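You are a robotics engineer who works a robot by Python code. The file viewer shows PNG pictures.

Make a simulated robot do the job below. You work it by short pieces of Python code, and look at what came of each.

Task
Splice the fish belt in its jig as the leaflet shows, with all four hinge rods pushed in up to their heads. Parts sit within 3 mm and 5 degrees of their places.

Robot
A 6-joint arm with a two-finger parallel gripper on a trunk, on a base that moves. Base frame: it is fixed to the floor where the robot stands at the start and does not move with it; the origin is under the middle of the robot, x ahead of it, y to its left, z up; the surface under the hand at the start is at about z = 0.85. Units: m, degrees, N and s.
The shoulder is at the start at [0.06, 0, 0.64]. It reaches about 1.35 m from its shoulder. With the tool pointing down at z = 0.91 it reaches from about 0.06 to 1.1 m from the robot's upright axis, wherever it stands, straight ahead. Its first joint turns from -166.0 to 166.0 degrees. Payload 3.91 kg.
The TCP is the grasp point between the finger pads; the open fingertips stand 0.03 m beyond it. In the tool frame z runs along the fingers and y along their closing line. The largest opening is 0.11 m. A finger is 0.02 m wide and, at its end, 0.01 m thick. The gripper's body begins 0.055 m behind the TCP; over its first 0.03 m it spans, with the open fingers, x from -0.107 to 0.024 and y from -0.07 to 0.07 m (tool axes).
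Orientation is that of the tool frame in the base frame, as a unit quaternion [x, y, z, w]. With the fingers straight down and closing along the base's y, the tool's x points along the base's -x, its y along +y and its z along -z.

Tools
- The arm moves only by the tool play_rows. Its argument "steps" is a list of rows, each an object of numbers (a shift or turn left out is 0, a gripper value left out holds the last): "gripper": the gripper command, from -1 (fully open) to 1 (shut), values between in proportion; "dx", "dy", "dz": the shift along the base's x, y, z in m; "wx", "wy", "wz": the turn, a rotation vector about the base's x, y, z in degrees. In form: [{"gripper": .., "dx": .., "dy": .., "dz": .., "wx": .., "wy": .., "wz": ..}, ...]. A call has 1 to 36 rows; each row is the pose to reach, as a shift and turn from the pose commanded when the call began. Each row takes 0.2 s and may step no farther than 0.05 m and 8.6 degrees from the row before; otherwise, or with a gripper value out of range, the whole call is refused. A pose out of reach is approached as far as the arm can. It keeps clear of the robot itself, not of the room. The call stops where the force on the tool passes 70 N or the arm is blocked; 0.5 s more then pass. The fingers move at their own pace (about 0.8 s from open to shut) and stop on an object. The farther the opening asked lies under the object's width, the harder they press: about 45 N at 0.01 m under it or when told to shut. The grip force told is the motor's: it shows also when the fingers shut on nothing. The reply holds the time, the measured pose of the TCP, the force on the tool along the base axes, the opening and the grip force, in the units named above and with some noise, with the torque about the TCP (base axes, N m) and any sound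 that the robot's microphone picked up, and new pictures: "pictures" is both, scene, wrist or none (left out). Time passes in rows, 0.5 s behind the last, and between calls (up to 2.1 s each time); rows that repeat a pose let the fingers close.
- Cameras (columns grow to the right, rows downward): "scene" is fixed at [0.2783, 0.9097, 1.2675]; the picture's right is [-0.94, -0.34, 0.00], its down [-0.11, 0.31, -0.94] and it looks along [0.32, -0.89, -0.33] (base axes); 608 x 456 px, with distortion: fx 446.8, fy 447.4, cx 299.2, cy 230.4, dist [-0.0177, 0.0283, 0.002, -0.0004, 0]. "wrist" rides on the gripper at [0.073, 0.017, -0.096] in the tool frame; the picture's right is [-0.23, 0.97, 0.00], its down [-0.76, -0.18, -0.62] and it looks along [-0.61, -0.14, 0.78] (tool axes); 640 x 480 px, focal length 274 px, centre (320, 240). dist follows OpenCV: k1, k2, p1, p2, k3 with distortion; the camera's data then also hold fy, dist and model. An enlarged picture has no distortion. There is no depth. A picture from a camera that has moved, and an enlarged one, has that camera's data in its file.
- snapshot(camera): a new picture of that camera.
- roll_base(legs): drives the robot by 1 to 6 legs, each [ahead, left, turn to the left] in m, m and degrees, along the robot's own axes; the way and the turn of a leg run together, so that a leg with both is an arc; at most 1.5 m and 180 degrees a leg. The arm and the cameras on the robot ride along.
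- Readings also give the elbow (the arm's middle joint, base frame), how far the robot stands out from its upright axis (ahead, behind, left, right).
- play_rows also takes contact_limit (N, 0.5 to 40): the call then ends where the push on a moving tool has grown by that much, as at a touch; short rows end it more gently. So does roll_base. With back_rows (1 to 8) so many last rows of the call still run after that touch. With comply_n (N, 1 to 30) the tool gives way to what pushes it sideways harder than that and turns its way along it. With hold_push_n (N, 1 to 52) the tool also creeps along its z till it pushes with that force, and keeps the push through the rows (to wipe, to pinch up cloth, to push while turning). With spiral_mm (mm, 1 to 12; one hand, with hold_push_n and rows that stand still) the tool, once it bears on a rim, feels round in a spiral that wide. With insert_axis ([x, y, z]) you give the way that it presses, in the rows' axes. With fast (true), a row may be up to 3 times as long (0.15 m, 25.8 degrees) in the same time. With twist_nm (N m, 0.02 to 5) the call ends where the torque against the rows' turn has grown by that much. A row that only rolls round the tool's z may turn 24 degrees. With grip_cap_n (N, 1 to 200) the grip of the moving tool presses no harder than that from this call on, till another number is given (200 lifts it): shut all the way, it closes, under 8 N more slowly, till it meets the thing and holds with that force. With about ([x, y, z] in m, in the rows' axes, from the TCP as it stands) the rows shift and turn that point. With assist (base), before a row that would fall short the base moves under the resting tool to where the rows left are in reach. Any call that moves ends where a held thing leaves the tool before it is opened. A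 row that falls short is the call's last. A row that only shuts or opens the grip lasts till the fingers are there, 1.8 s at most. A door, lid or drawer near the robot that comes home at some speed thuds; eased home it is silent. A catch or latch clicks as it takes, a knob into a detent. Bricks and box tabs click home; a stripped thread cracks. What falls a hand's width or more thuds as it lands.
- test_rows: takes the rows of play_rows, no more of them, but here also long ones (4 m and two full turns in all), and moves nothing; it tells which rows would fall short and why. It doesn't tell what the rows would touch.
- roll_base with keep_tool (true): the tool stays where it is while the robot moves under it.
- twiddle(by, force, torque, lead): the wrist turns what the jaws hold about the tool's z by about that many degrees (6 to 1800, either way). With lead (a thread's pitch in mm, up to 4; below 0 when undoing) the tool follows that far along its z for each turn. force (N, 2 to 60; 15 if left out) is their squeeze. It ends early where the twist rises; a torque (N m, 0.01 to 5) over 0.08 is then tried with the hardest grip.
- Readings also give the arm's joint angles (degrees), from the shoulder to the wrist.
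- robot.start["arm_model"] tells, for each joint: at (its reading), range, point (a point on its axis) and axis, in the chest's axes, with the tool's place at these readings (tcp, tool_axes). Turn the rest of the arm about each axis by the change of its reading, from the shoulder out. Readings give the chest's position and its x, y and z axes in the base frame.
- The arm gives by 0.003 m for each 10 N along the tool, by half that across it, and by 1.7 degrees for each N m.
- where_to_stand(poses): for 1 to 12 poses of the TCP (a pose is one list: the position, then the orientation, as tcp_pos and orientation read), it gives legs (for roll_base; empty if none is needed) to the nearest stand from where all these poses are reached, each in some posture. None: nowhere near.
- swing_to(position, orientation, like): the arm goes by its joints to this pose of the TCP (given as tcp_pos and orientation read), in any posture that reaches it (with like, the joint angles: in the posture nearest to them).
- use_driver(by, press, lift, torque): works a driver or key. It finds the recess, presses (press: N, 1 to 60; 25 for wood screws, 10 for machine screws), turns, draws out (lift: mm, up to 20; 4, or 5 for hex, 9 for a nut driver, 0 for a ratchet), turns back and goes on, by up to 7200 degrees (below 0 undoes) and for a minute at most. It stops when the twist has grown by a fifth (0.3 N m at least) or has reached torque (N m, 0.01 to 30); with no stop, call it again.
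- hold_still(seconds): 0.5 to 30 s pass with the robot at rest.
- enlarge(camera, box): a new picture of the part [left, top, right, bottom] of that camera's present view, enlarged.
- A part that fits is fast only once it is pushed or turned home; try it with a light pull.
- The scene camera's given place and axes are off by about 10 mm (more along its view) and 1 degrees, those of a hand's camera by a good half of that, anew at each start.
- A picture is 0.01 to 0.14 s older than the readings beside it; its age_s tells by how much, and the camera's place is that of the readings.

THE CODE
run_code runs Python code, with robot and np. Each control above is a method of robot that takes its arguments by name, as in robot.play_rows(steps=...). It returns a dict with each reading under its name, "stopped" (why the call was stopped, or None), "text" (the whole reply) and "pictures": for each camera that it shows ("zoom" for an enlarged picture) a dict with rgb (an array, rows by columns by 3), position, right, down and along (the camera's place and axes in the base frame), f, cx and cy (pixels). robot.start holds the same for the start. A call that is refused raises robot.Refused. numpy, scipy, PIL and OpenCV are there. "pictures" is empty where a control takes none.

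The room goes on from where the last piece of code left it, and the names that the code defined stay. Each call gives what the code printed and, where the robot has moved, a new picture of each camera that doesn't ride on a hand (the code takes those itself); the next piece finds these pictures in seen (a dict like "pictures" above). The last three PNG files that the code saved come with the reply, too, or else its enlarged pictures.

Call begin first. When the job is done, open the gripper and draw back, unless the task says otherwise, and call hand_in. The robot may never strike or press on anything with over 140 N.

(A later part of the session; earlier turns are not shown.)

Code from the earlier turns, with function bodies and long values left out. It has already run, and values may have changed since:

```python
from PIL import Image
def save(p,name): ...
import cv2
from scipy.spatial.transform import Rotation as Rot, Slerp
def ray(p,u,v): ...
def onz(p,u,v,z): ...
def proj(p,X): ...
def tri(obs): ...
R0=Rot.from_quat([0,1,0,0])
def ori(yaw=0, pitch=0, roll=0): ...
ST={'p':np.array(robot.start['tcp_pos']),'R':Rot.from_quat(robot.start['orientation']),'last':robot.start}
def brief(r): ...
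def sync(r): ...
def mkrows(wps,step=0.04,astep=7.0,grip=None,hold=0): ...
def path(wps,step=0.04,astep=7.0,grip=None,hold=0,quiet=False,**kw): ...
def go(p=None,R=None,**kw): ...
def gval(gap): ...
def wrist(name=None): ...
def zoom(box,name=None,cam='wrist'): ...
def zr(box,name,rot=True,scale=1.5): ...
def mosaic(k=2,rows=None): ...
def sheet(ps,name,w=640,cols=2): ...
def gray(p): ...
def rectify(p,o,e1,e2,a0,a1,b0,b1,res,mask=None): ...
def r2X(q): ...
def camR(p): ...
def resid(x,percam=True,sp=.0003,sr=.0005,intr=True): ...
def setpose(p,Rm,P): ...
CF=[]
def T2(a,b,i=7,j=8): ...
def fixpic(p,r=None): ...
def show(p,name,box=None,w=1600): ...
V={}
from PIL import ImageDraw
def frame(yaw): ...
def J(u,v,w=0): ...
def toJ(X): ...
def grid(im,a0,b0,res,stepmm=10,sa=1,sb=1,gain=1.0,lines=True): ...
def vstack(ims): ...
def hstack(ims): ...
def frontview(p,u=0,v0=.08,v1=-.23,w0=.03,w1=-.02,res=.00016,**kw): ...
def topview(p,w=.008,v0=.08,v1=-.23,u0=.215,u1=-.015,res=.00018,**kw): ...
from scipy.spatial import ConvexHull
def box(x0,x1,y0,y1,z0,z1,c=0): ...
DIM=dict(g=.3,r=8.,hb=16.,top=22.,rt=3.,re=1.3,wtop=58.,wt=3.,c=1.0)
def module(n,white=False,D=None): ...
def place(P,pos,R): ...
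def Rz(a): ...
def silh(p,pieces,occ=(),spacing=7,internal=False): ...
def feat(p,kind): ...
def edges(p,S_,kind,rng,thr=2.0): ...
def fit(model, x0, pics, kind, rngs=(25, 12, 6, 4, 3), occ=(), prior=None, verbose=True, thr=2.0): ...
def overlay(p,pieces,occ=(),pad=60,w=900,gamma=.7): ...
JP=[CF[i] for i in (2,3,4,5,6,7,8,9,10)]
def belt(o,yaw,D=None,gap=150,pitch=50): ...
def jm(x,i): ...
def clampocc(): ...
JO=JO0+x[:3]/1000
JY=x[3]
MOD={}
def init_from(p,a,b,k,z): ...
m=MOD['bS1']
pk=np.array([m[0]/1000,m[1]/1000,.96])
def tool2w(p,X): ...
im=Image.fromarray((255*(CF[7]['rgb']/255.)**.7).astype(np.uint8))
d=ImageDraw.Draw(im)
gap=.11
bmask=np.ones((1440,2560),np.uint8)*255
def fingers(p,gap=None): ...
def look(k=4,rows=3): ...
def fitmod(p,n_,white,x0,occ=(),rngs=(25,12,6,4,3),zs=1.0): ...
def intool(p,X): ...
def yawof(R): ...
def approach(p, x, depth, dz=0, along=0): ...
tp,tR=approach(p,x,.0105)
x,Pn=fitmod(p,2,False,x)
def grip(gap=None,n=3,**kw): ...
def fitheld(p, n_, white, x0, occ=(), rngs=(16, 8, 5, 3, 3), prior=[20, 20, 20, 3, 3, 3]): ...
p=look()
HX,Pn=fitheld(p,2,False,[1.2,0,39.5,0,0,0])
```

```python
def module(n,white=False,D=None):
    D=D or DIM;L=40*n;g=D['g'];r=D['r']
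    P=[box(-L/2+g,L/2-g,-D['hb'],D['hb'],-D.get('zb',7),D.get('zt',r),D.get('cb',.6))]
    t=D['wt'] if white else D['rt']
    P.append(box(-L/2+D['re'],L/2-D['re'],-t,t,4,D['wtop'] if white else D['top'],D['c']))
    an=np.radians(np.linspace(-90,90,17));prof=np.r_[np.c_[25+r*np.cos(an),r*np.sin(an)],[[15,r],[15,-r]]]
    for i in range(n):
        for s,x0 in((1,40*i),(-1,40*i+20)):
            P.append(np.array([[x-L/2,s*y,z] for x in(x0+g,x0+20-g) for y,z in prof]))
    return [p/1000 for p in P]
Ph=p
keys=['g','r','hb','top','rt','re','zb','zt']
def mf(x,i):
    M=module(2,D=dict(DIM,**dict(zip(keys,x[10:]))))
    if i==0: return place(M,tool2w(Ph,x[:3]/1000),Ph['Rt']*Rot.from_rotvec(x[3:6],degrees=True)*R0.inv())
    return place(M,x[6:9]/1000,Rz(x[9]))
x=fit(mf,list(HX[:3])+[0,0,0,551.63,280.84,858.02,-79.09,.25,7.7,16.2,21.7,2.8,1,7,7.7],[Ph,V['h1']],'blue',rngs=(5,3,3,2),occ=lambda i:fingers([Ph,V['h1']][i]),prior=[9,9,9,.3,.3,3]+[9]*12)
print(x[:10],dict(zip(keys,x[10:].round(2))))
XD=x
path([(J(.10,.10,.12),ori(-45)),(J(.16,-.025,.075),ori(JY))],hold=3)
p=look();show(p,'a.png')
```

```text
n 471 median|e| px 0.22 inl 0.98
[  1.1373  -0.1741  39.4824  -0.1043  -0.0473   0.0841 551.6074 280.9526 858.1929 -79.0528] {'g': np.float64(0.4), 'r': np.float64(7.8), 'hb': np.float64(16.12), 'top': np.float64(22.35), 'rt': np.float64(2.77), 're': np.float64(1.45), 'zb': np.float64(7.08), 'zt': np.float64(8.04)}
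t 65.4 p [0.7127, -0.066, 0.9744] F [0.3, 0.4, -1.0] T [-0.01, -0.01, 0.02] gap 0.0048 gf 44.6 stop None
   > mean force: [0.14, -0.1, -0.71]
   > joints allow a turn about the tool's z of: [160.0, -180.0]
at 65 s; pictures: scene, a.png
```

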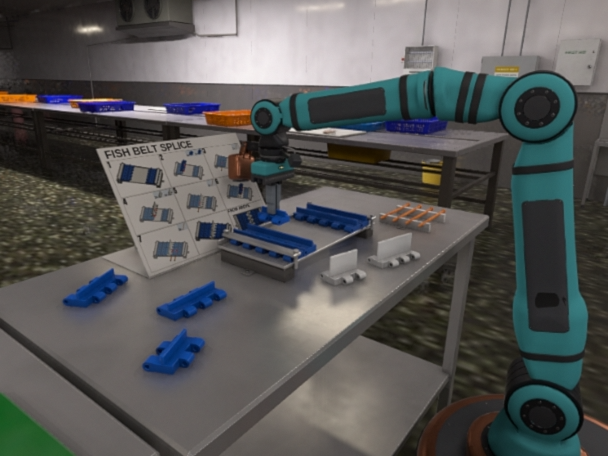

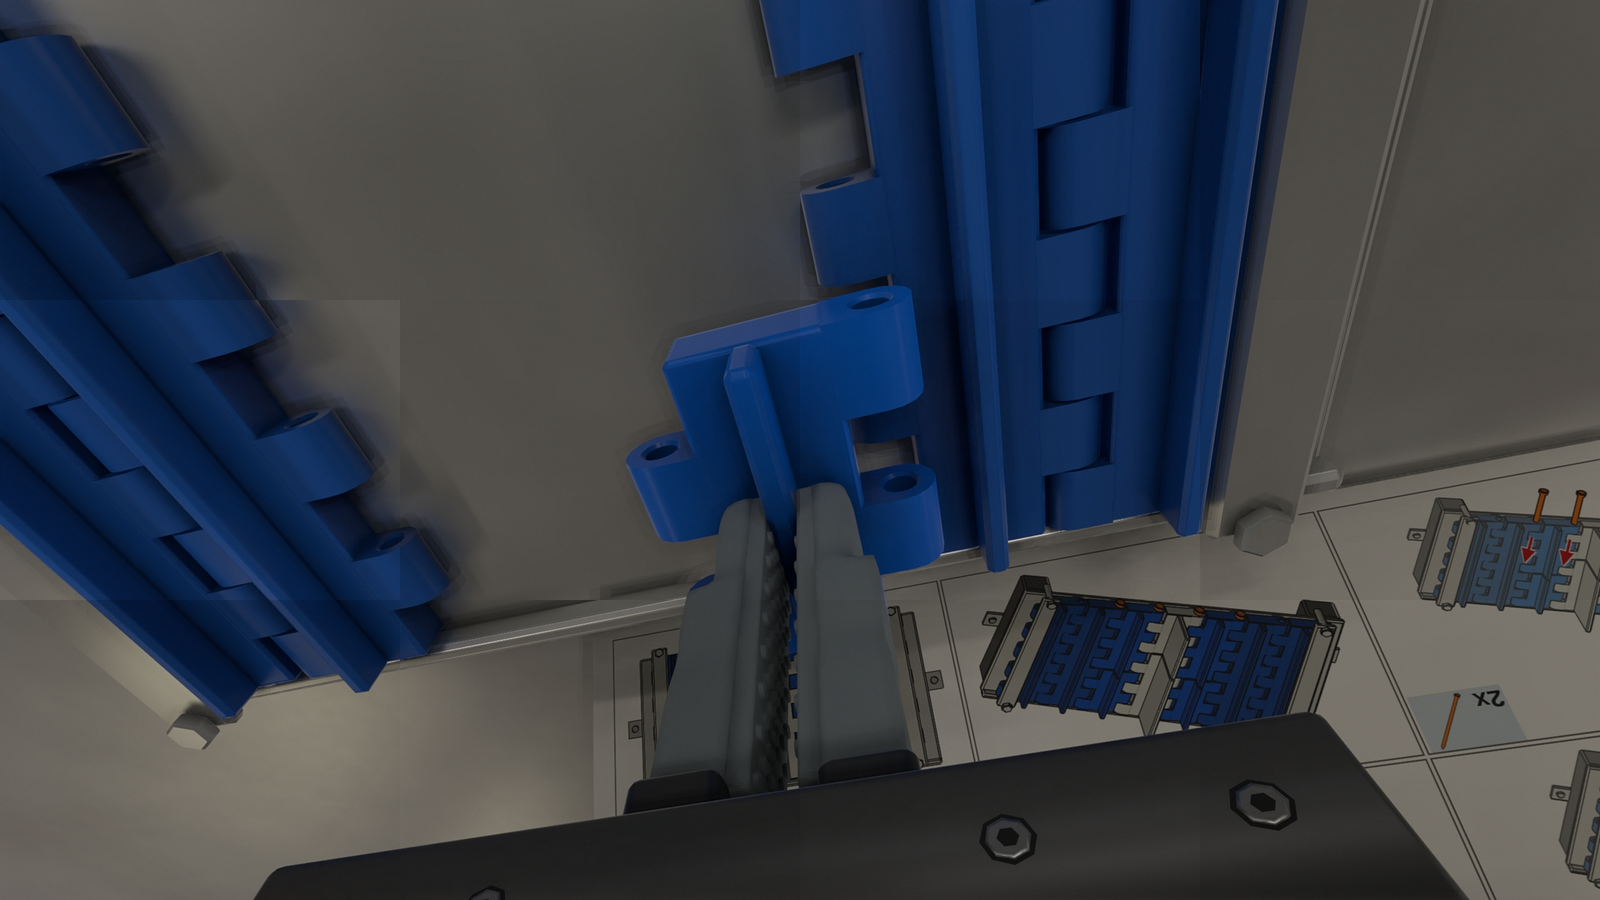

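```python
DIM.update(g=.4,r=7.8,hb=16.1,top=22.3,rt=2.8,re=1.4,zb=7.1,zt=8.0)
HX=XD[:6].copy();HELD=dict(n=2,white=False,x=HX)
BELT=belt(JO,JY);PLACED={}
def placed_pieces(): return [q for v in PLACED.values() for q in v]
def heldpieces(p):
    if HELD is None: return []
    x=HELD['x']
    if HELD.get('rod'): return rodpieces(p,x)
    return place(module(HELD['n'],HELD['white']),tool2w(p,x[:3]/1000),p['Rt']*Rot.from_rotvec(x[3:6],degrees=True)*R0.inv())
def register(p,rngs=(14,7,4,3),verbose=True):
    # shift/turn of the belt as seen -> inverse onto the camera
    C=p['position'].copy();A_=BELT
    mf=lambda x,i:[Rot.from_rotvec(x[3:],degrees=True).apply(q-C)+C+x[:3]/1000 for q in A_]
    x=fit(mf,np.zeros(6),[p],'blue',rngs=rngs,occ=fingers(p)+heldpieces(p)+clampocc()+placed_pieces(),prior=[5,5,5,.01,.01,.01],verbose=verbose)
    Ri=Rot.from_rotvec(x[3:],degrees=True).inv();q=dict(p)
    for k_ in('right','down','along'): q[k_]=Ri.apply(p[k_])
    q['position']=C-Ri.apply(x[:3]/1000);q['Rt']=Ri*p['Rt'];q['Pt']=Ri.apply(p['Pt']-C)+q['position']
    if verbose: print('reg',x.round(2))
    return q
RJ=Rz(JY)
def heldpose(p):
    x=HELD['x'];R=p['Rt']*Rot.from_rotvec(x[3:6],degrees=True)*R0.inv()
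    return toJ(tool2w(p,x[:3]/1000))*1000,np.degrees((RJ.inv()*R).as_rotvec())
def measure(refit=True,name='a.png'):
    p=register(look())
    if refit:
        x,_=fitheld(p,HELD['n'],HELD['white'],HELD['x'],occ=[] if HELD['white'] else BELT+[q for k_,v in PLACED.items() if k_[0]=='b' for q in v],rngs=(6,4,3),prior=[1,1,1,.1,.1,.3]);print('in hand',x.round(2),'was',HELD['x'].round(2))
        if refit=='keep': HELD['x']=x
    a,b=heldpose(p);print('held at uvw',a.round(2),'rot',b.round(2))
    if name: overlay(p,heldpieces(p)+BELT,fingers(p)+clampocc(),w=1600).save(name)
    return p,a,b
def jmove(d,rot=None,about=None,**kw):
    # shift in jig mm; turn (deg, jig axes) about a world point
    dw=RJ.apply(np.asarray(d,float)/1000);R=ST['R'];
    if rot is not None:
        Q=Rot.from_rotvec(RJ.apply(rot),degrees=True);R=Q*R
        if about is not None: dw=dw+(Q.apply(-np.asarray(about))+np.asarray(about))
    return go(ST['p']+dw,R,**kw)
p=register(p);a,b=heldpose(p);print(a,b)
jmove(np.array([160,-25,19])-a,-b,about=[0,0,-.04],step=.01,hold=3)
p,a,b=measure()
```

```text
n 523 median|e| px 1.06 inl 0.53
reg [ 2.11 -0.01  1.28  0.25  0.39 -0.12]
[155.2907 -23.3153  36.1017] [-0.1044 -0.5548 -0.0357]
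t 66.7 p [0.7176, -0.0704, 0.9592] F [0.3, -0.4, -0.4] T [-0.01, -0.01, -0.01] gap 0.0048 gf 44.9 stop None
   > mean force: [-0.02, -0.06, -0.61]
   > joints allow a turn about the tool's z of: [160.0, -180.0]
n 557 median|e| px 1.44 inl 0.46
reg [ 1.7  -0.57  1.49  0.32  0.39  0.06]
n 146 median|e| px 0.24 inl 0.91
in hand [ 1.04 -0.23 39.65 -0.15 -0.01  0.07] was [ 1.14 -0.17 39.48 -0.1  -0.05  0.08]
held at uvw [161.02 -25.08  19.87] rot [ 0.02  0.29 -0.03]
at 67 s; pictures: scene, a.png
```

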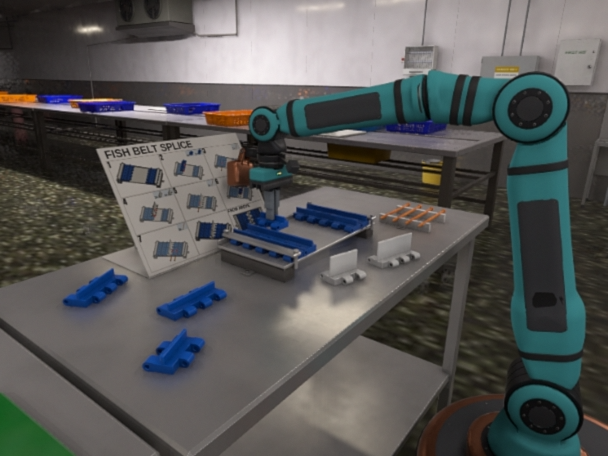

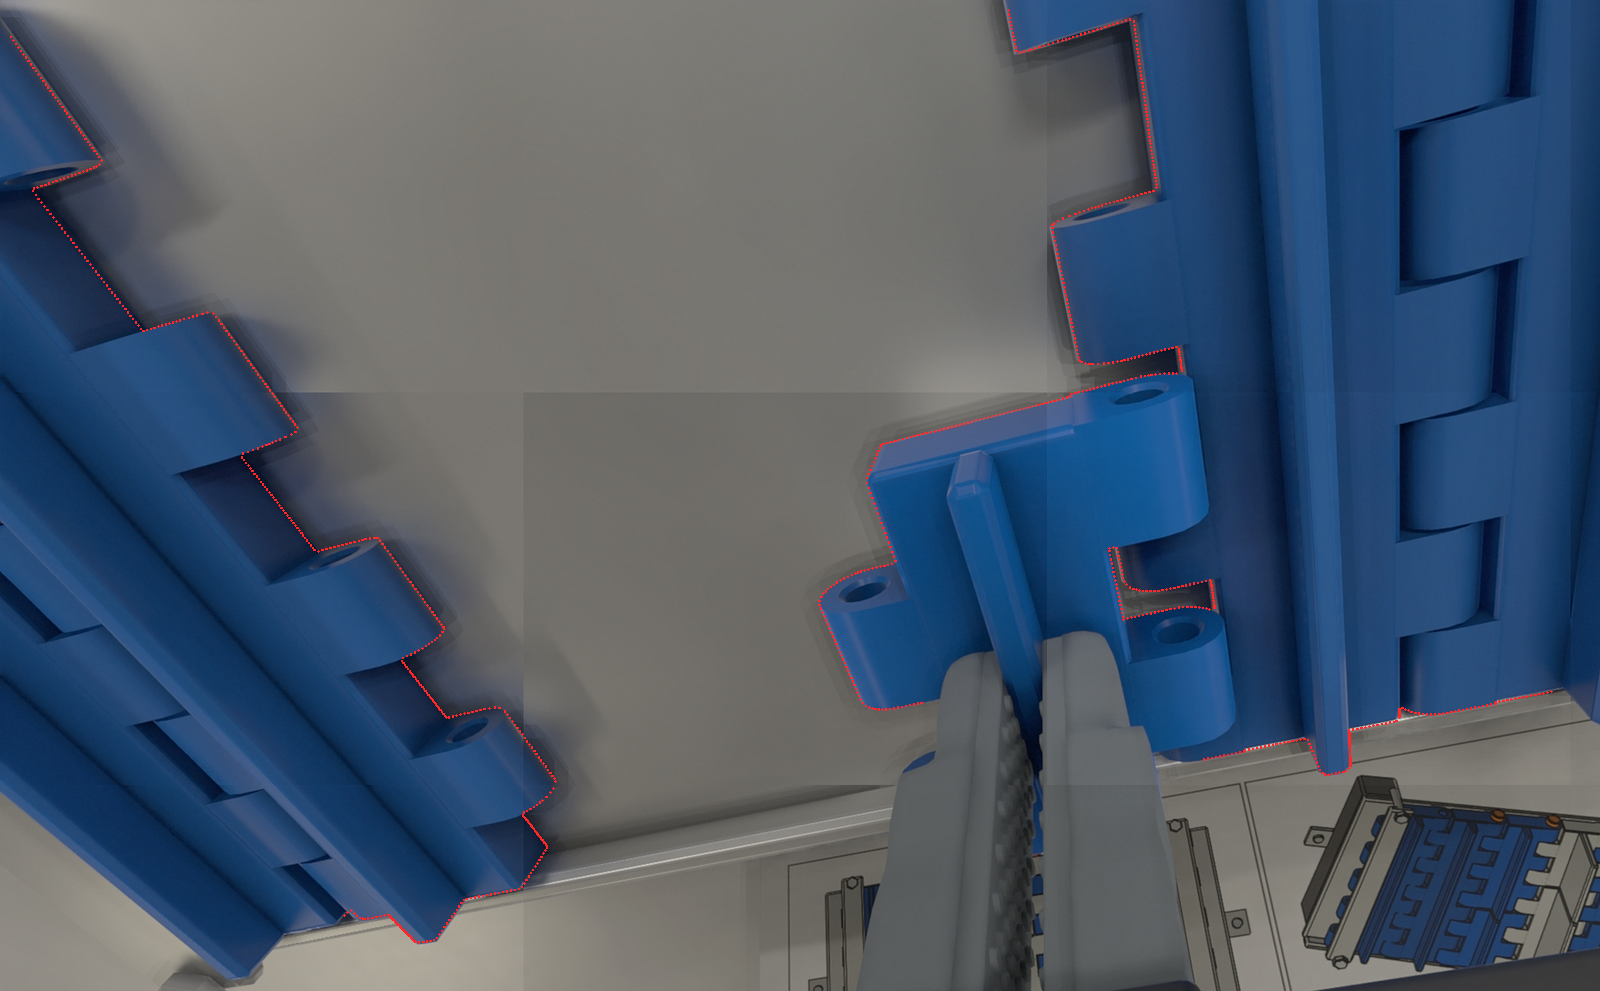

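```python
def graze(p,pieces,S_,dd=2.5):
    q=S_[:,6:8]-dd*S_[:,4:6]
    D=p['along']+((q[:,:1]-p['cx'])*p['right']+(q[:,1:]-p['cy'])*p['down'])/p['f'];D/=np.linalg.norm(D,axis=1,keepdims=True)
    out=np.ones(len(S_))
    for k_ in np.unique(S_[:,0]).astype(int):
        i=np.where(S_[:,0]==k_)[0];E=ConvexHull(pieces[k_]).equations
        den=D[i]@E[:,:3].T;t=-(E[:,:3]@p['position']+E[:,3])/np.where(np.abs(den)<1e-9,1e-9,den)
        t=np.where(den<0,t,-1e9);out[i]=-den[np.arange(len(i)),t.argmax(1)]
    return out
def fit(model,x0,pics,kind,rngs=(25,12,6,4,3),occ=(),prior=None,verbose=True,thr=2.0,gz=.25):
    x=np.array(x0,float);xp=x.copy();pr=np.full(len(x),100.) if prior is None else np.asarray(prior,float)
    for rng in rngs:
        data=[]
        for i,p in enumerate(pics):
            Pn=model(x,i);S_=silh(p,Pn,occ(i) if callable(occ) else occ)
            if len(S_)==0: continue
            if kind!='white' and gz: S_=S_[graze(p,Pn,S_)>gz]
            d,ok=edges(p,S_,kind,rng,thr);S_=S_[ok];d=d[ok]
            st=np.cumsum([0]+[len(a) for a in Pn])[S_[:,0].astype(int)]
            data.append((i,p,(st+S_[:,1]).astype(int),(st+S_[:,2]).astype(int),S_[:,3:4],S_[:,4:6],S_[:,6:8]+S_[:,4:6]*d[:,None]))
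        def f(x):
            o=[]
            for i,p,a,b,t,nn,q in data:
                A_=np.concatenate(model(x,i));o.append(((proj(p,A_[a]*(1-t)+A_[b]*t)-q)*nn).sum(1))
            return np.concatenate(o)
        e0=f(x);Jm=np.stack([(f(x+np.eye(len(x))[j]*.01)-e0)/.01 for j in range(len(x))],1);dx=np.zeros(len(x))
        for it in range(15):
            sc=max(max(.6,rng/5),rng/(it+1));e=e0+Jm@dx;w=1/(1+(e/sc)**2)/4
            Hs=(Jm*w[:,None]).T@Jm+np.diag(1/pr**2)
            dx=np.linalg.solve(Hs,-(Jm*w[:,None]).T@e0-(x-xp)/pr**2)
        x=x+dx
    e=e0+Jm@dx;fit.sd=np.sqrt(np.diag(np.linalg.inv(Hs)));fit.data=data;fit.e=e
    if verbose: print('n',len(e),'median|e| px %.2f'%np.median(np.abs(e)),'inl %.2f'%np.mean(np.abs(e)<1.2))
    return x
# refit the jig with the new sizes, free tilt
def jm(x,i):
    R=Rot.from_rotvec(RJ.apply([x[4],x[5],x[3]]),degrees=True)
    return [R.apply(q-J(.1,-.075))+J(.1,-.075)+RJ.apply(x[:3])/1000 for q in BELT]
print(fit(jm,np.zeros(6),JP,'blue',rngs=(5,4,3),occ=clampocc()))
p,a,b=measure()
```

```text
n 3301 median|e| px 0.82 inl 0.67
[ 0.0226  0.0114 -0.0539 -0.0042  0.0276  0.0763]
n 389 median|e| px 0.85 inl 0.63
reg [0.94 0.19 0.18 0.   0.   0.  ]
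n 130 median|e| px 0.20 inl 0.95
in hand [ 1.03 -0.25 39.66 -0.11 -0.04  0.08] was [ 1.14 -0.17 39.48 -0.1  -0.05  0.08]
held at uvw [160.84 -25.04  20.51] rot [0.21 0.75 0.02]
at 67 s; pictures: a.png
```

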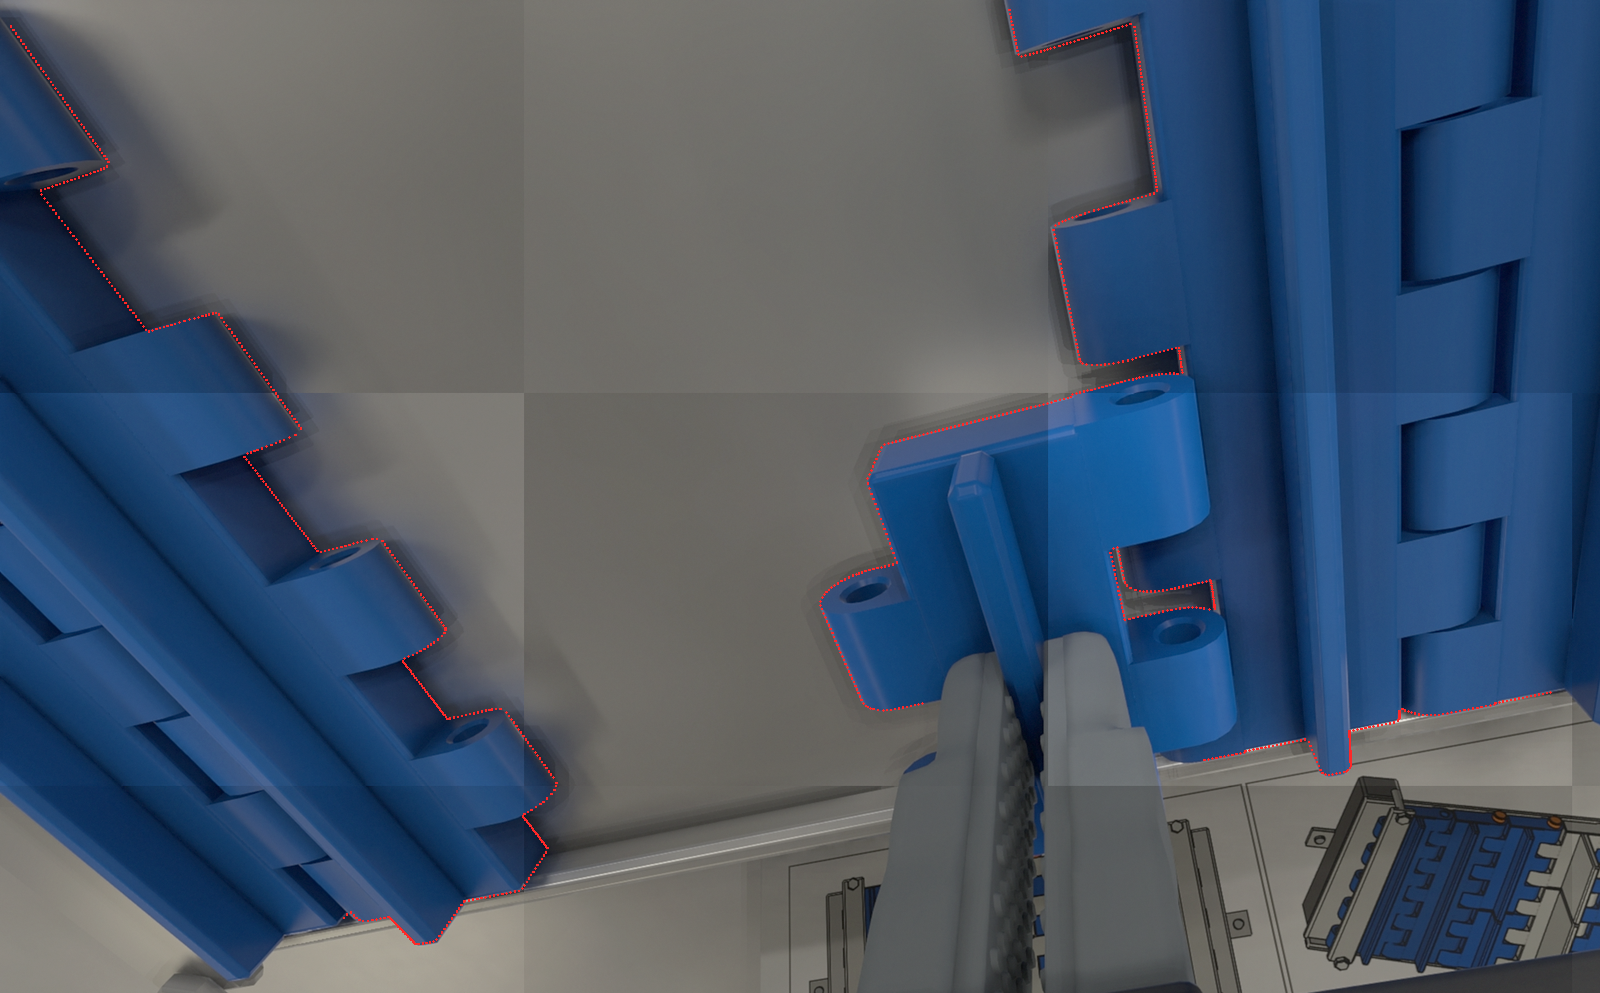

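```python
pics=JP+[p];Pcl=p
def jm(x,i):
    D=dict(DIM,**dict(zip(keys,x[4:12])))
    sh=x[12+3*i:15+3*i]/1000
    return belt(JO+RJ.apply(x[:3])/1000+sh,JY+x[3],D)
x=fit(jm,[0,0,0,0]+[DIM[k_] for k_ in keys]+[0]*(3*len(pics)),pics,'blue',rngs=(5,3),occ=lambda i:clampocc()+(fingers(Pcl)+heldpieces(Pcl) if i==len(JP) else []),prior=[1,1,1,1]+[1]*8+[.1]*(3*len(JP))+[2]*3)
print(x[:4],dict(zip(keys,x[4:12].round(2).tolist())),x[12:].reshape(-1,3).round(2))
DB=dict(DIM,**dict(zip(keys,x[4:12])));JO=JO+RJ.apply(x[:3])/1000;JY+=x[3];RJ=Rz(JY);U,Vv,Z=frame(JY);BELT=belt(JO,JY,DB)
p=register(p);a,b=heldpose(p);print(a,b)
jmove(np.array([160,-25,18])-a,-b,about=[0,0,-.04],step=.01,hold=3)
p,a,b=measure()
```

```text
n 3703 median|e| px 0.39 inl 0.88
[-0.0736  0.007   0.1873  0.002 ] {'g': 0.22, 'r': 7.57, 'hb': 16.15, 'top': 21.55, 'rt': 2.72, 're': 0.87, 'zb': 7.71, 'zt': 7.03} [[ 0.01 -0.1   0.03]
 [-0.06 -0.    0.04]
 [ 0.01  0.07  0.02]
 [-0.03  0.08  0.11]
 [ 0.02 -0.11 -0.01]
 [-0.01 -0.03  0.02]
 [-0.08  0.16 -0.11]
 [ 0.07 -0.03  0.01]
 [ 0.07 -0.04 -0.11]
 [-0.2  -0.14  0.29]]
n 387 median|e| px 0.37 inl 0.79
reg [-0.19 -0.14  0.28 -0.    0.    0.01]
[161.0538 -24.8695  20.0429] [0.2109 0.752  0.0163]
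t 67.6 p [0.7148, -0.0704, 0.9562] F [0.3, -0.2, -1.5] T [0.01, 0.0, -0.01] gap 0.0048 gf 45.1 stop None
   > mean force: [0.07, -0.09, 0.0]
   > joints allow a turn about the tool's z of: [160.0, -180.0]
n 389 median|e| px 0.54 inl 0.83
reg [-0.09 -0.66 -0.31  0.   -0.   -0.01]
n 134 median|e| px 0.21 inl 0.94
in hand [ 1.02 -0.26 39.72 -0.11 -0.04  0.06] was [ 1.14 -0.17 39.48 -0.1  -0.05  0.08]
held at uvw [159.52 -24.89  17.51] rot [ 0.01 -0.03 -0.12]
at 68 s; pictures: scene, a.png
```

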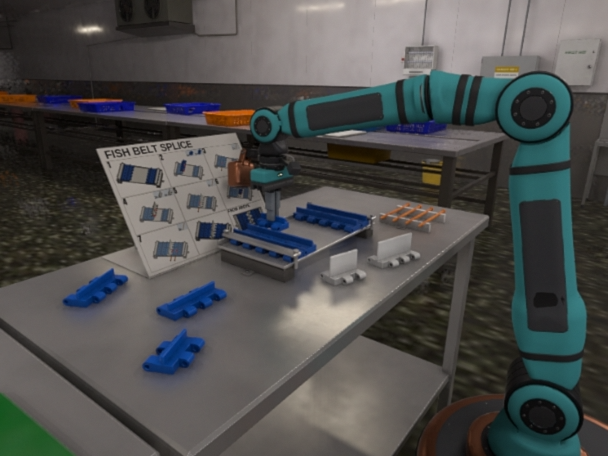

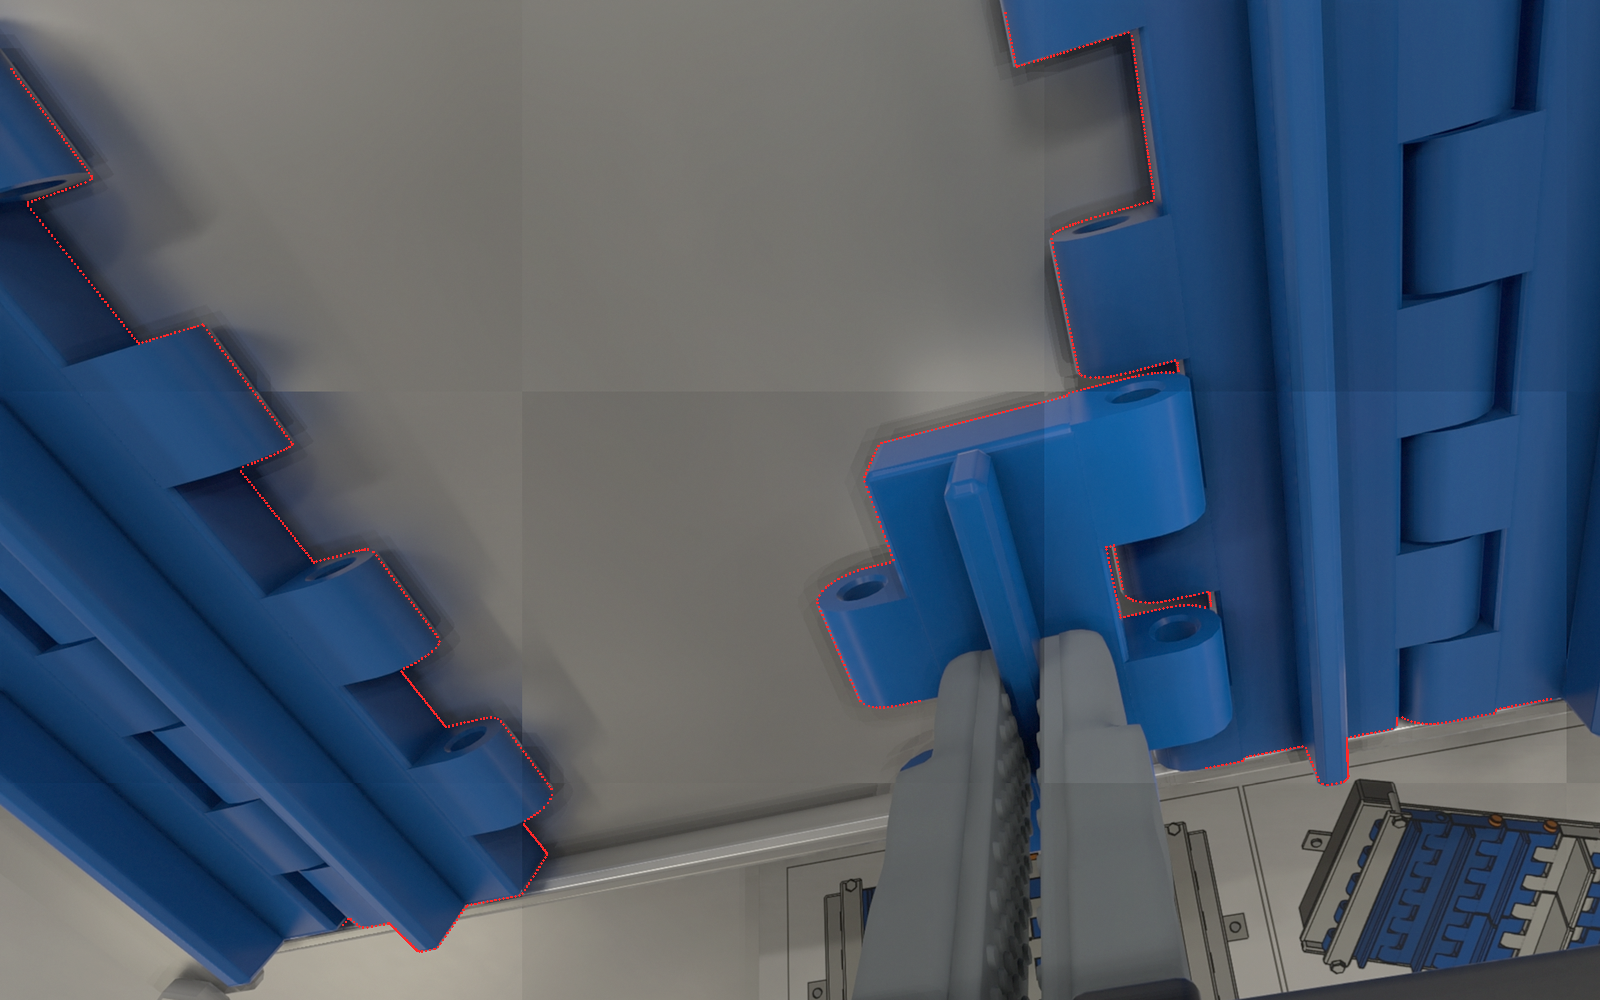

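```python
jmove([0.4,-0.1,0],[0,0,.1],hold=1)
r=jmove([0,0,-19],step=.002,contact_limit=5,hold=2)
p,a,b=measure()
```

```text
t 68.1 p [0.7154, -0.0691, 0.955] F [-0.3, -0.5, -0.6] T [-0.02, 0.01, -0.01] gap 0.0048 gf 44.6 stop None
   > joints allow a turn about the tool's z of: [160.0, -180.0]
t 69.8 p [0.7157, -0.0708, 0.9491] F [-0.5, 1.5, 1.3] T [-0.03, 0.0, 0.03] gap 0.0048 gf 45.3 stop stopped in row 6: the force on the tool changed by as much as was asked; the commanded pose now lies on the row's line, as far along as the tool got
   > joints allow a turn about the tool's z of: [160.0, -180.0]
   > stopped in row 6: the force on the tool changed by as much as was asked; the commanded pose now lies on the row's line, as far along as the tool got
n 358 median|e| px 0.45 inl 0.85
reg [ 0.16 -1.22 -0.82  0.   -0.    0.  ]
n 116 median|e| px 0.24 inl 0.96
in hand [ 1.   -0.24 39.72 -0.12 -0.04  0.08] was [ 1.14 -0.17 39.48 -0.1  -0.05  0.08]
held at uvw [160.7  -25.03  11.89] rot [ 0.14 -0.25  0.12]
at 70 s; pictures: scene, a.png
```

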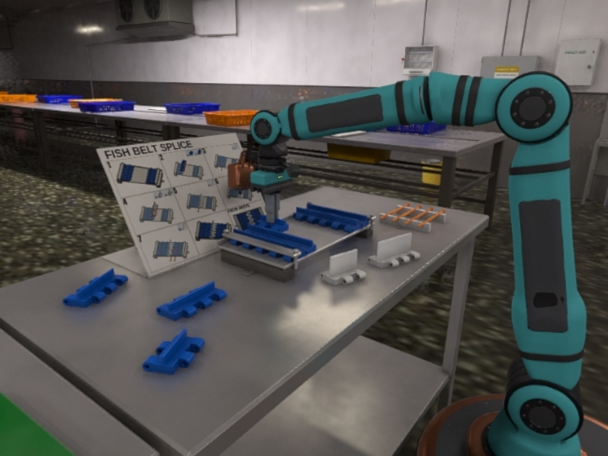

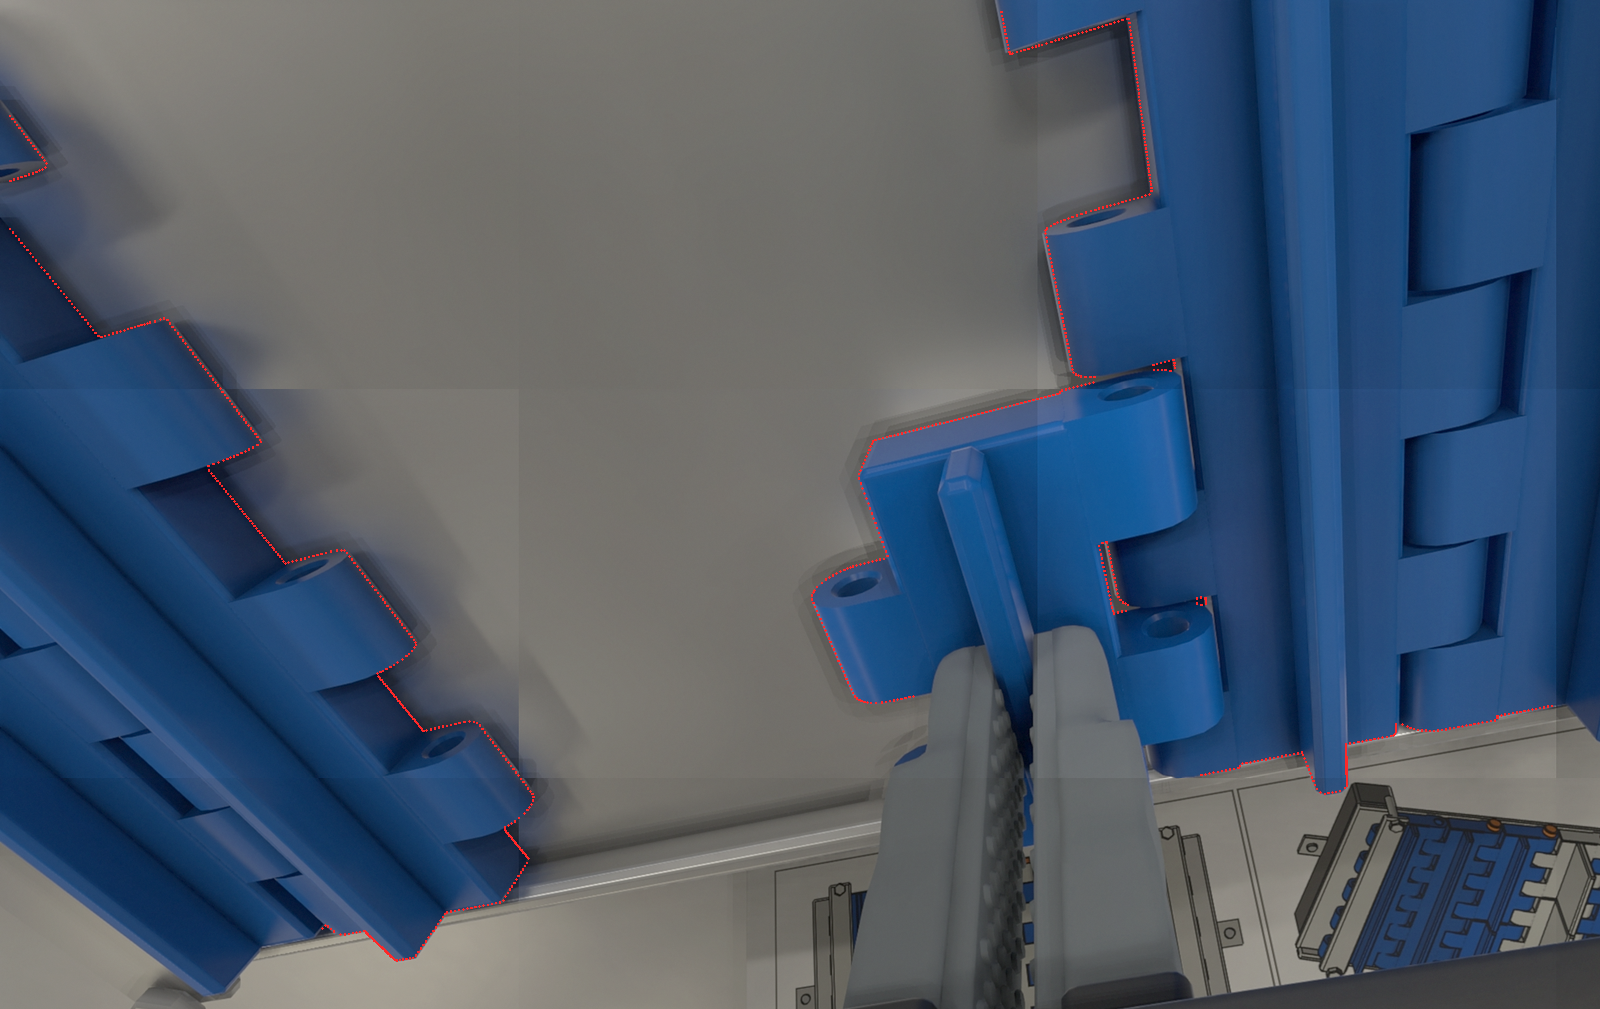

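```python
jmove([-0.8,0,0.6],hold=1)
r=jmove([0,0,-14],step=.002,contact_limit=5,hold=2)
p,a,b=measure()
```

```text
t 70.3 p [0.7155, -0.0709, 0.9493] F [0.2, 0.5, -0.3] T [-0.02, 0.0, -0.03] gap 0.0048 gf 44.8 stop None
   > joints allow a turn about the tool's z of: [160.0, -180.0]
t 71.3 p [0.715, -0.0687, 0.9498] F [-1.1, 0.1, -1.4] T [0.03, -0.03, -0.01] gap 0.0048 gf 45.0 stop stopped in row 3: the force on the tool changed by as much as was asked; the commanded pose now lies on the row's line, as far along as the tool got
   > joints allow a turn about the tool's z of: [160.0, -180.0]
   > stopped in row 3: the force on the tool changed by as much as was asked; the commanded pose now lies on the row's line, as far along as the tool got
n 356 median|e| px 0.52 inl 0.80
reg [-0.67  0.11  0.09  0.   -0.    0.  ]
n 108 median|e| px 0.26 inl 0.98
in hand [ 0.99 -0.25 39.75 -0.12 -0.04  0.08] was [ 1.14 -0.17 39.48 -0.1  -0.05  0.08]
held at uvw [160.39 -24.76  11.17] rot [ 0.11 -0.23  0.06]
at 71 s; pictures: scene, a.png
```

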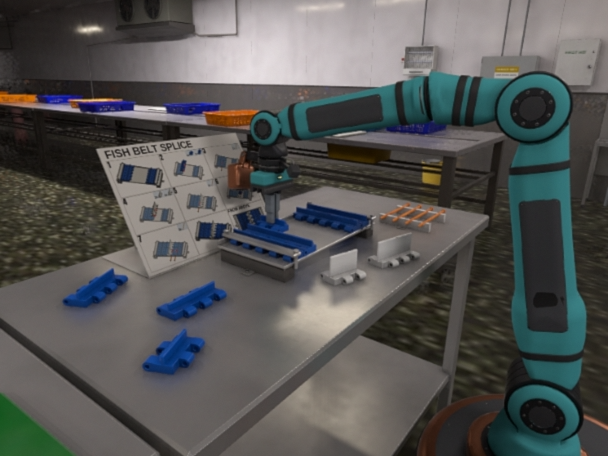

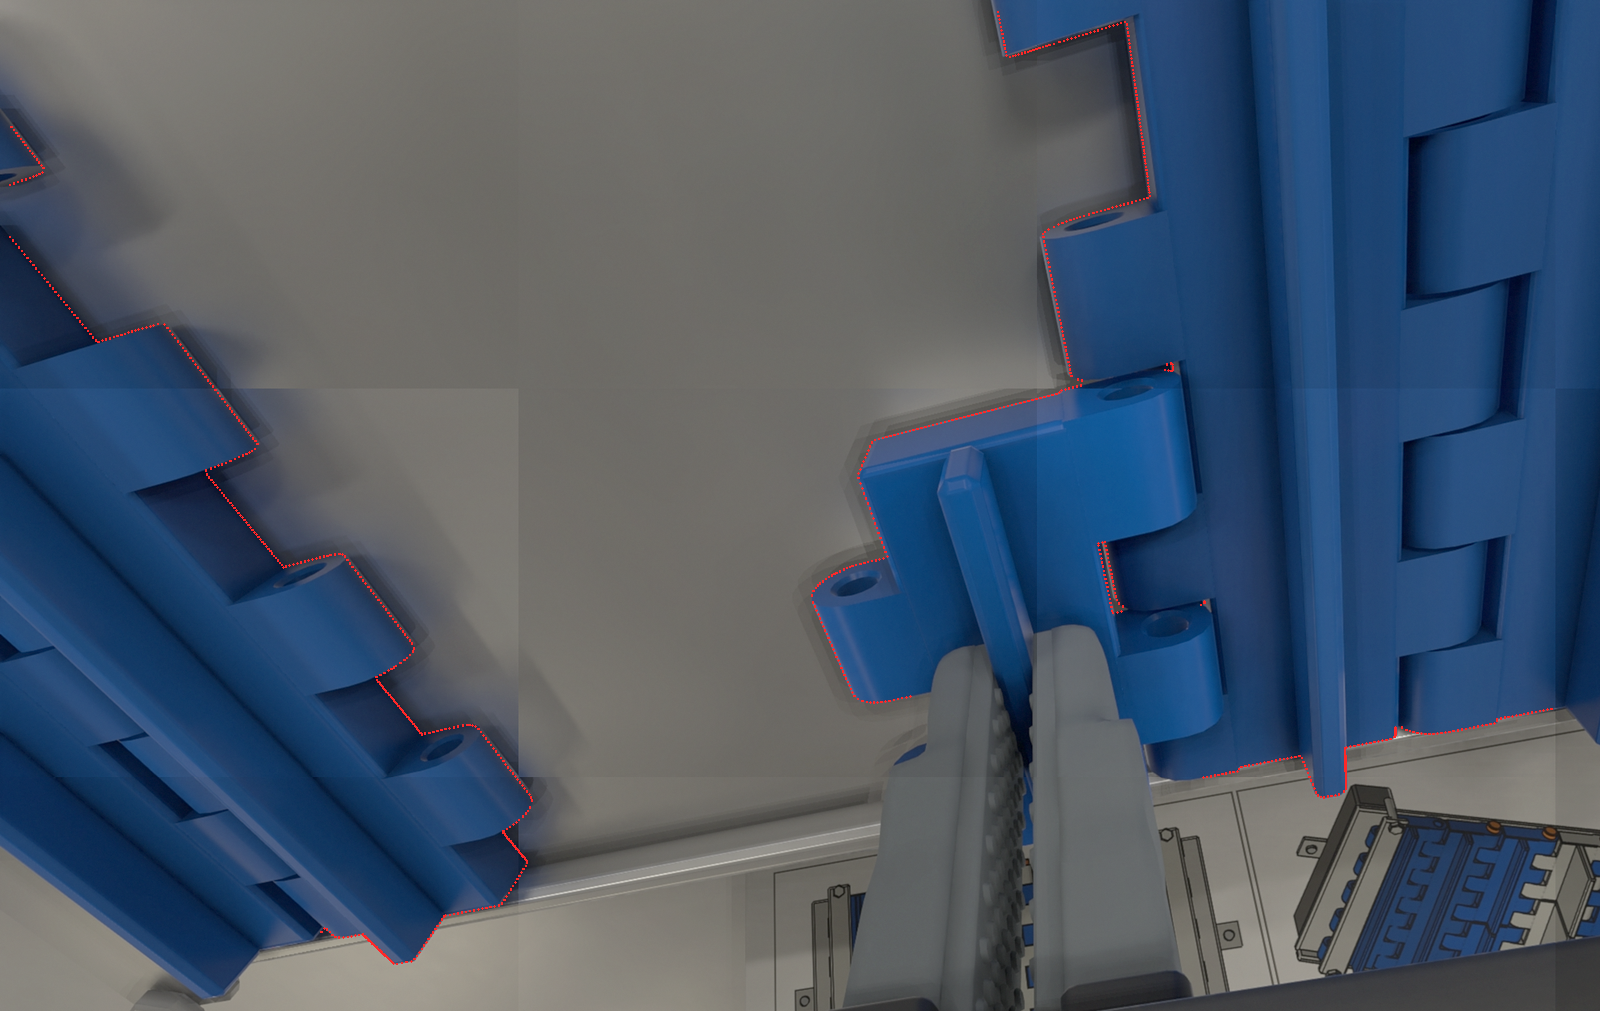

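```python
jmove([-0.8,-0.2,0.3],hold=2)
p,a,b=measure(refit=False,name=None)
r=jmove([0,0,-13],step=.002,contact_limit=5,hold=2)
p,a,b=measure()
```

```text
t 72.2 p [0.7157, -0.0703, 0.9499] F [-0.4, -0.7, 0.4] T [-0.02, 0.0, 0.02] gap 0.0048 gf 45.6 stop None
   > mean force: [-0.36, -0.05, -0.74]
   > joints allow a turn about the tool's z of: [160.0, -180.0]
n 366 median|e| px 0.50 inl 0.81
reg [-0.09 -0.53 -0.13  0.   -0.   -0.  ]
held at uvw [160.66 -25.42  11.89] rot [ 0.1  -0.32  0.05]
t 74.4 p [0.7146, -0.07, 0.939] F [0.8, -0.2, 1.2] T [0.01, 0.06, 0.0] gap 0.0048 gf 45.3 stop stopped in row 9: the force on the tool changed by as much as was asked; the commanded pose now lies on the row's line, as far along as the tool got
   > mean force: [0.58, 1.65, 5.16]
   > joints allow a turn about the tool's z of: [160.0, -180.0]
   > stopped in row 9: the force on the tool changed by as much as was asked; the commanded pose now lies on the row's line, as far along as the tool got
n 429 median|e| px 0.61 inl 0.72
reg [ 0.36  0.16  0.23 -0.    0.    0.01]
n 108 median|e| px 0.17 inl 0.98
in hand [ 1.02 -0.16 39.63 -0.11 -0.04  0.13] was [ 1.14 -0.17 39.48 -0.1  -0.05  0.08]
held at uvw [159.02 -25.36   0.27] rot [ 0.09 -0.2   0.09]
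at 74 s; pictures: scene, a.png
```

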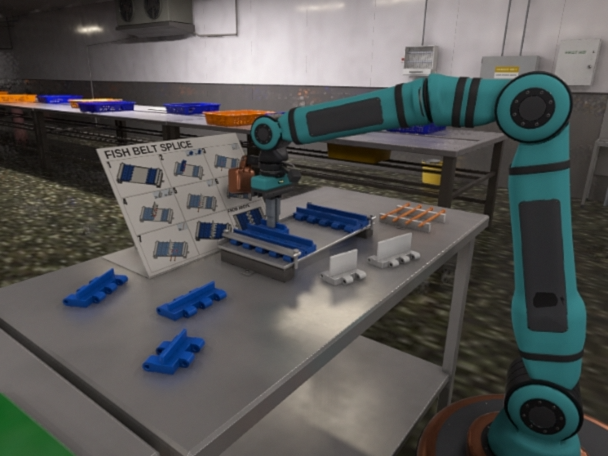

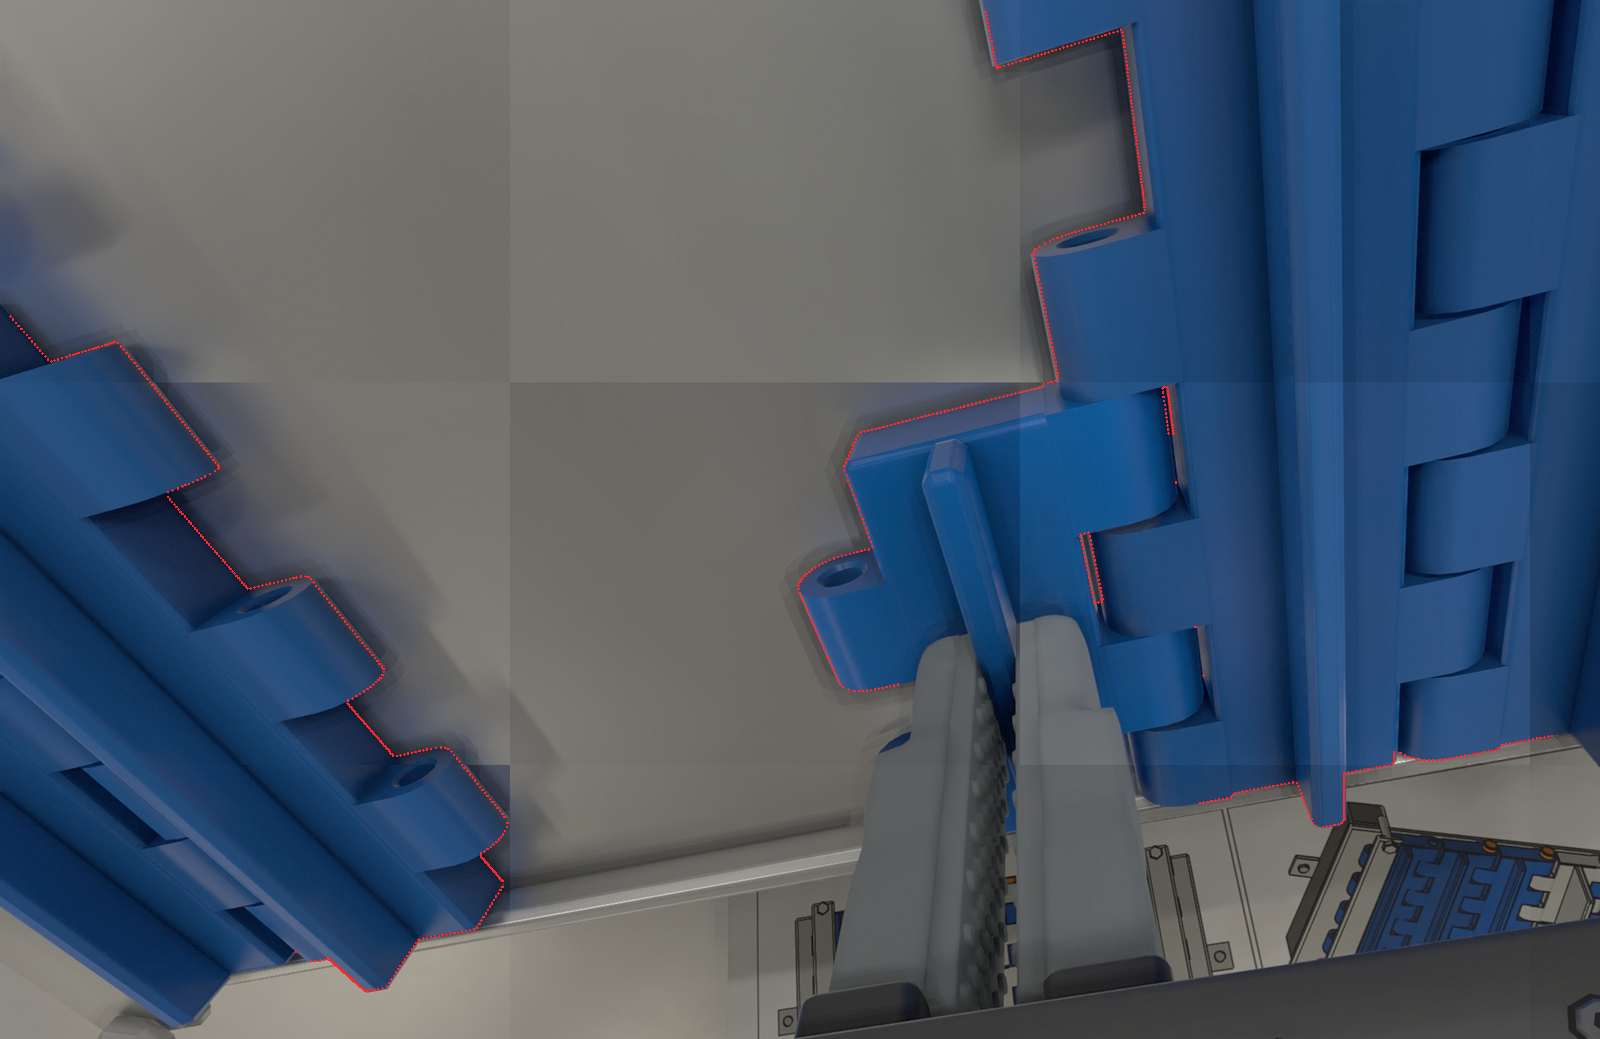

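```python
jmove([1.0,0.3,0.5],step=.0005,contact_limit=4,hold=2)
p,a,b=measure(name=None)
```

```text
t 75.5 p [0.7154, -0.0703, 0.9387] F [0.0, -0.2, -0.9] T [-0.02, 0.0, 0.02] gap 0.0048 gf 45.2 stop None
   > mean force: [-0.27, 0.11, -0.63]
   > joints allow a turn about the tool's z of: [160.0, -180.0]
n 420 median|e| px 0.88 inl 0.65
reg [ 0.97  0.48 -0.62  0.01 -0.   -0.  ]
n 106 median|e| px 0.17 inl 0.96
in hand [ 1.02 -0.16 39.62 -0.11 -0.04  0.15] was [ 1.14 -0.17 39.48 -0.1  -0.05  0.08]
held at uvw [159.87 -25.59   1.  ] rot [ 0.27 -0.38  0.13]
at 76 s; pictures: scene, 453_zoom.png, 454_zoom.png, 455_zoom.png
```

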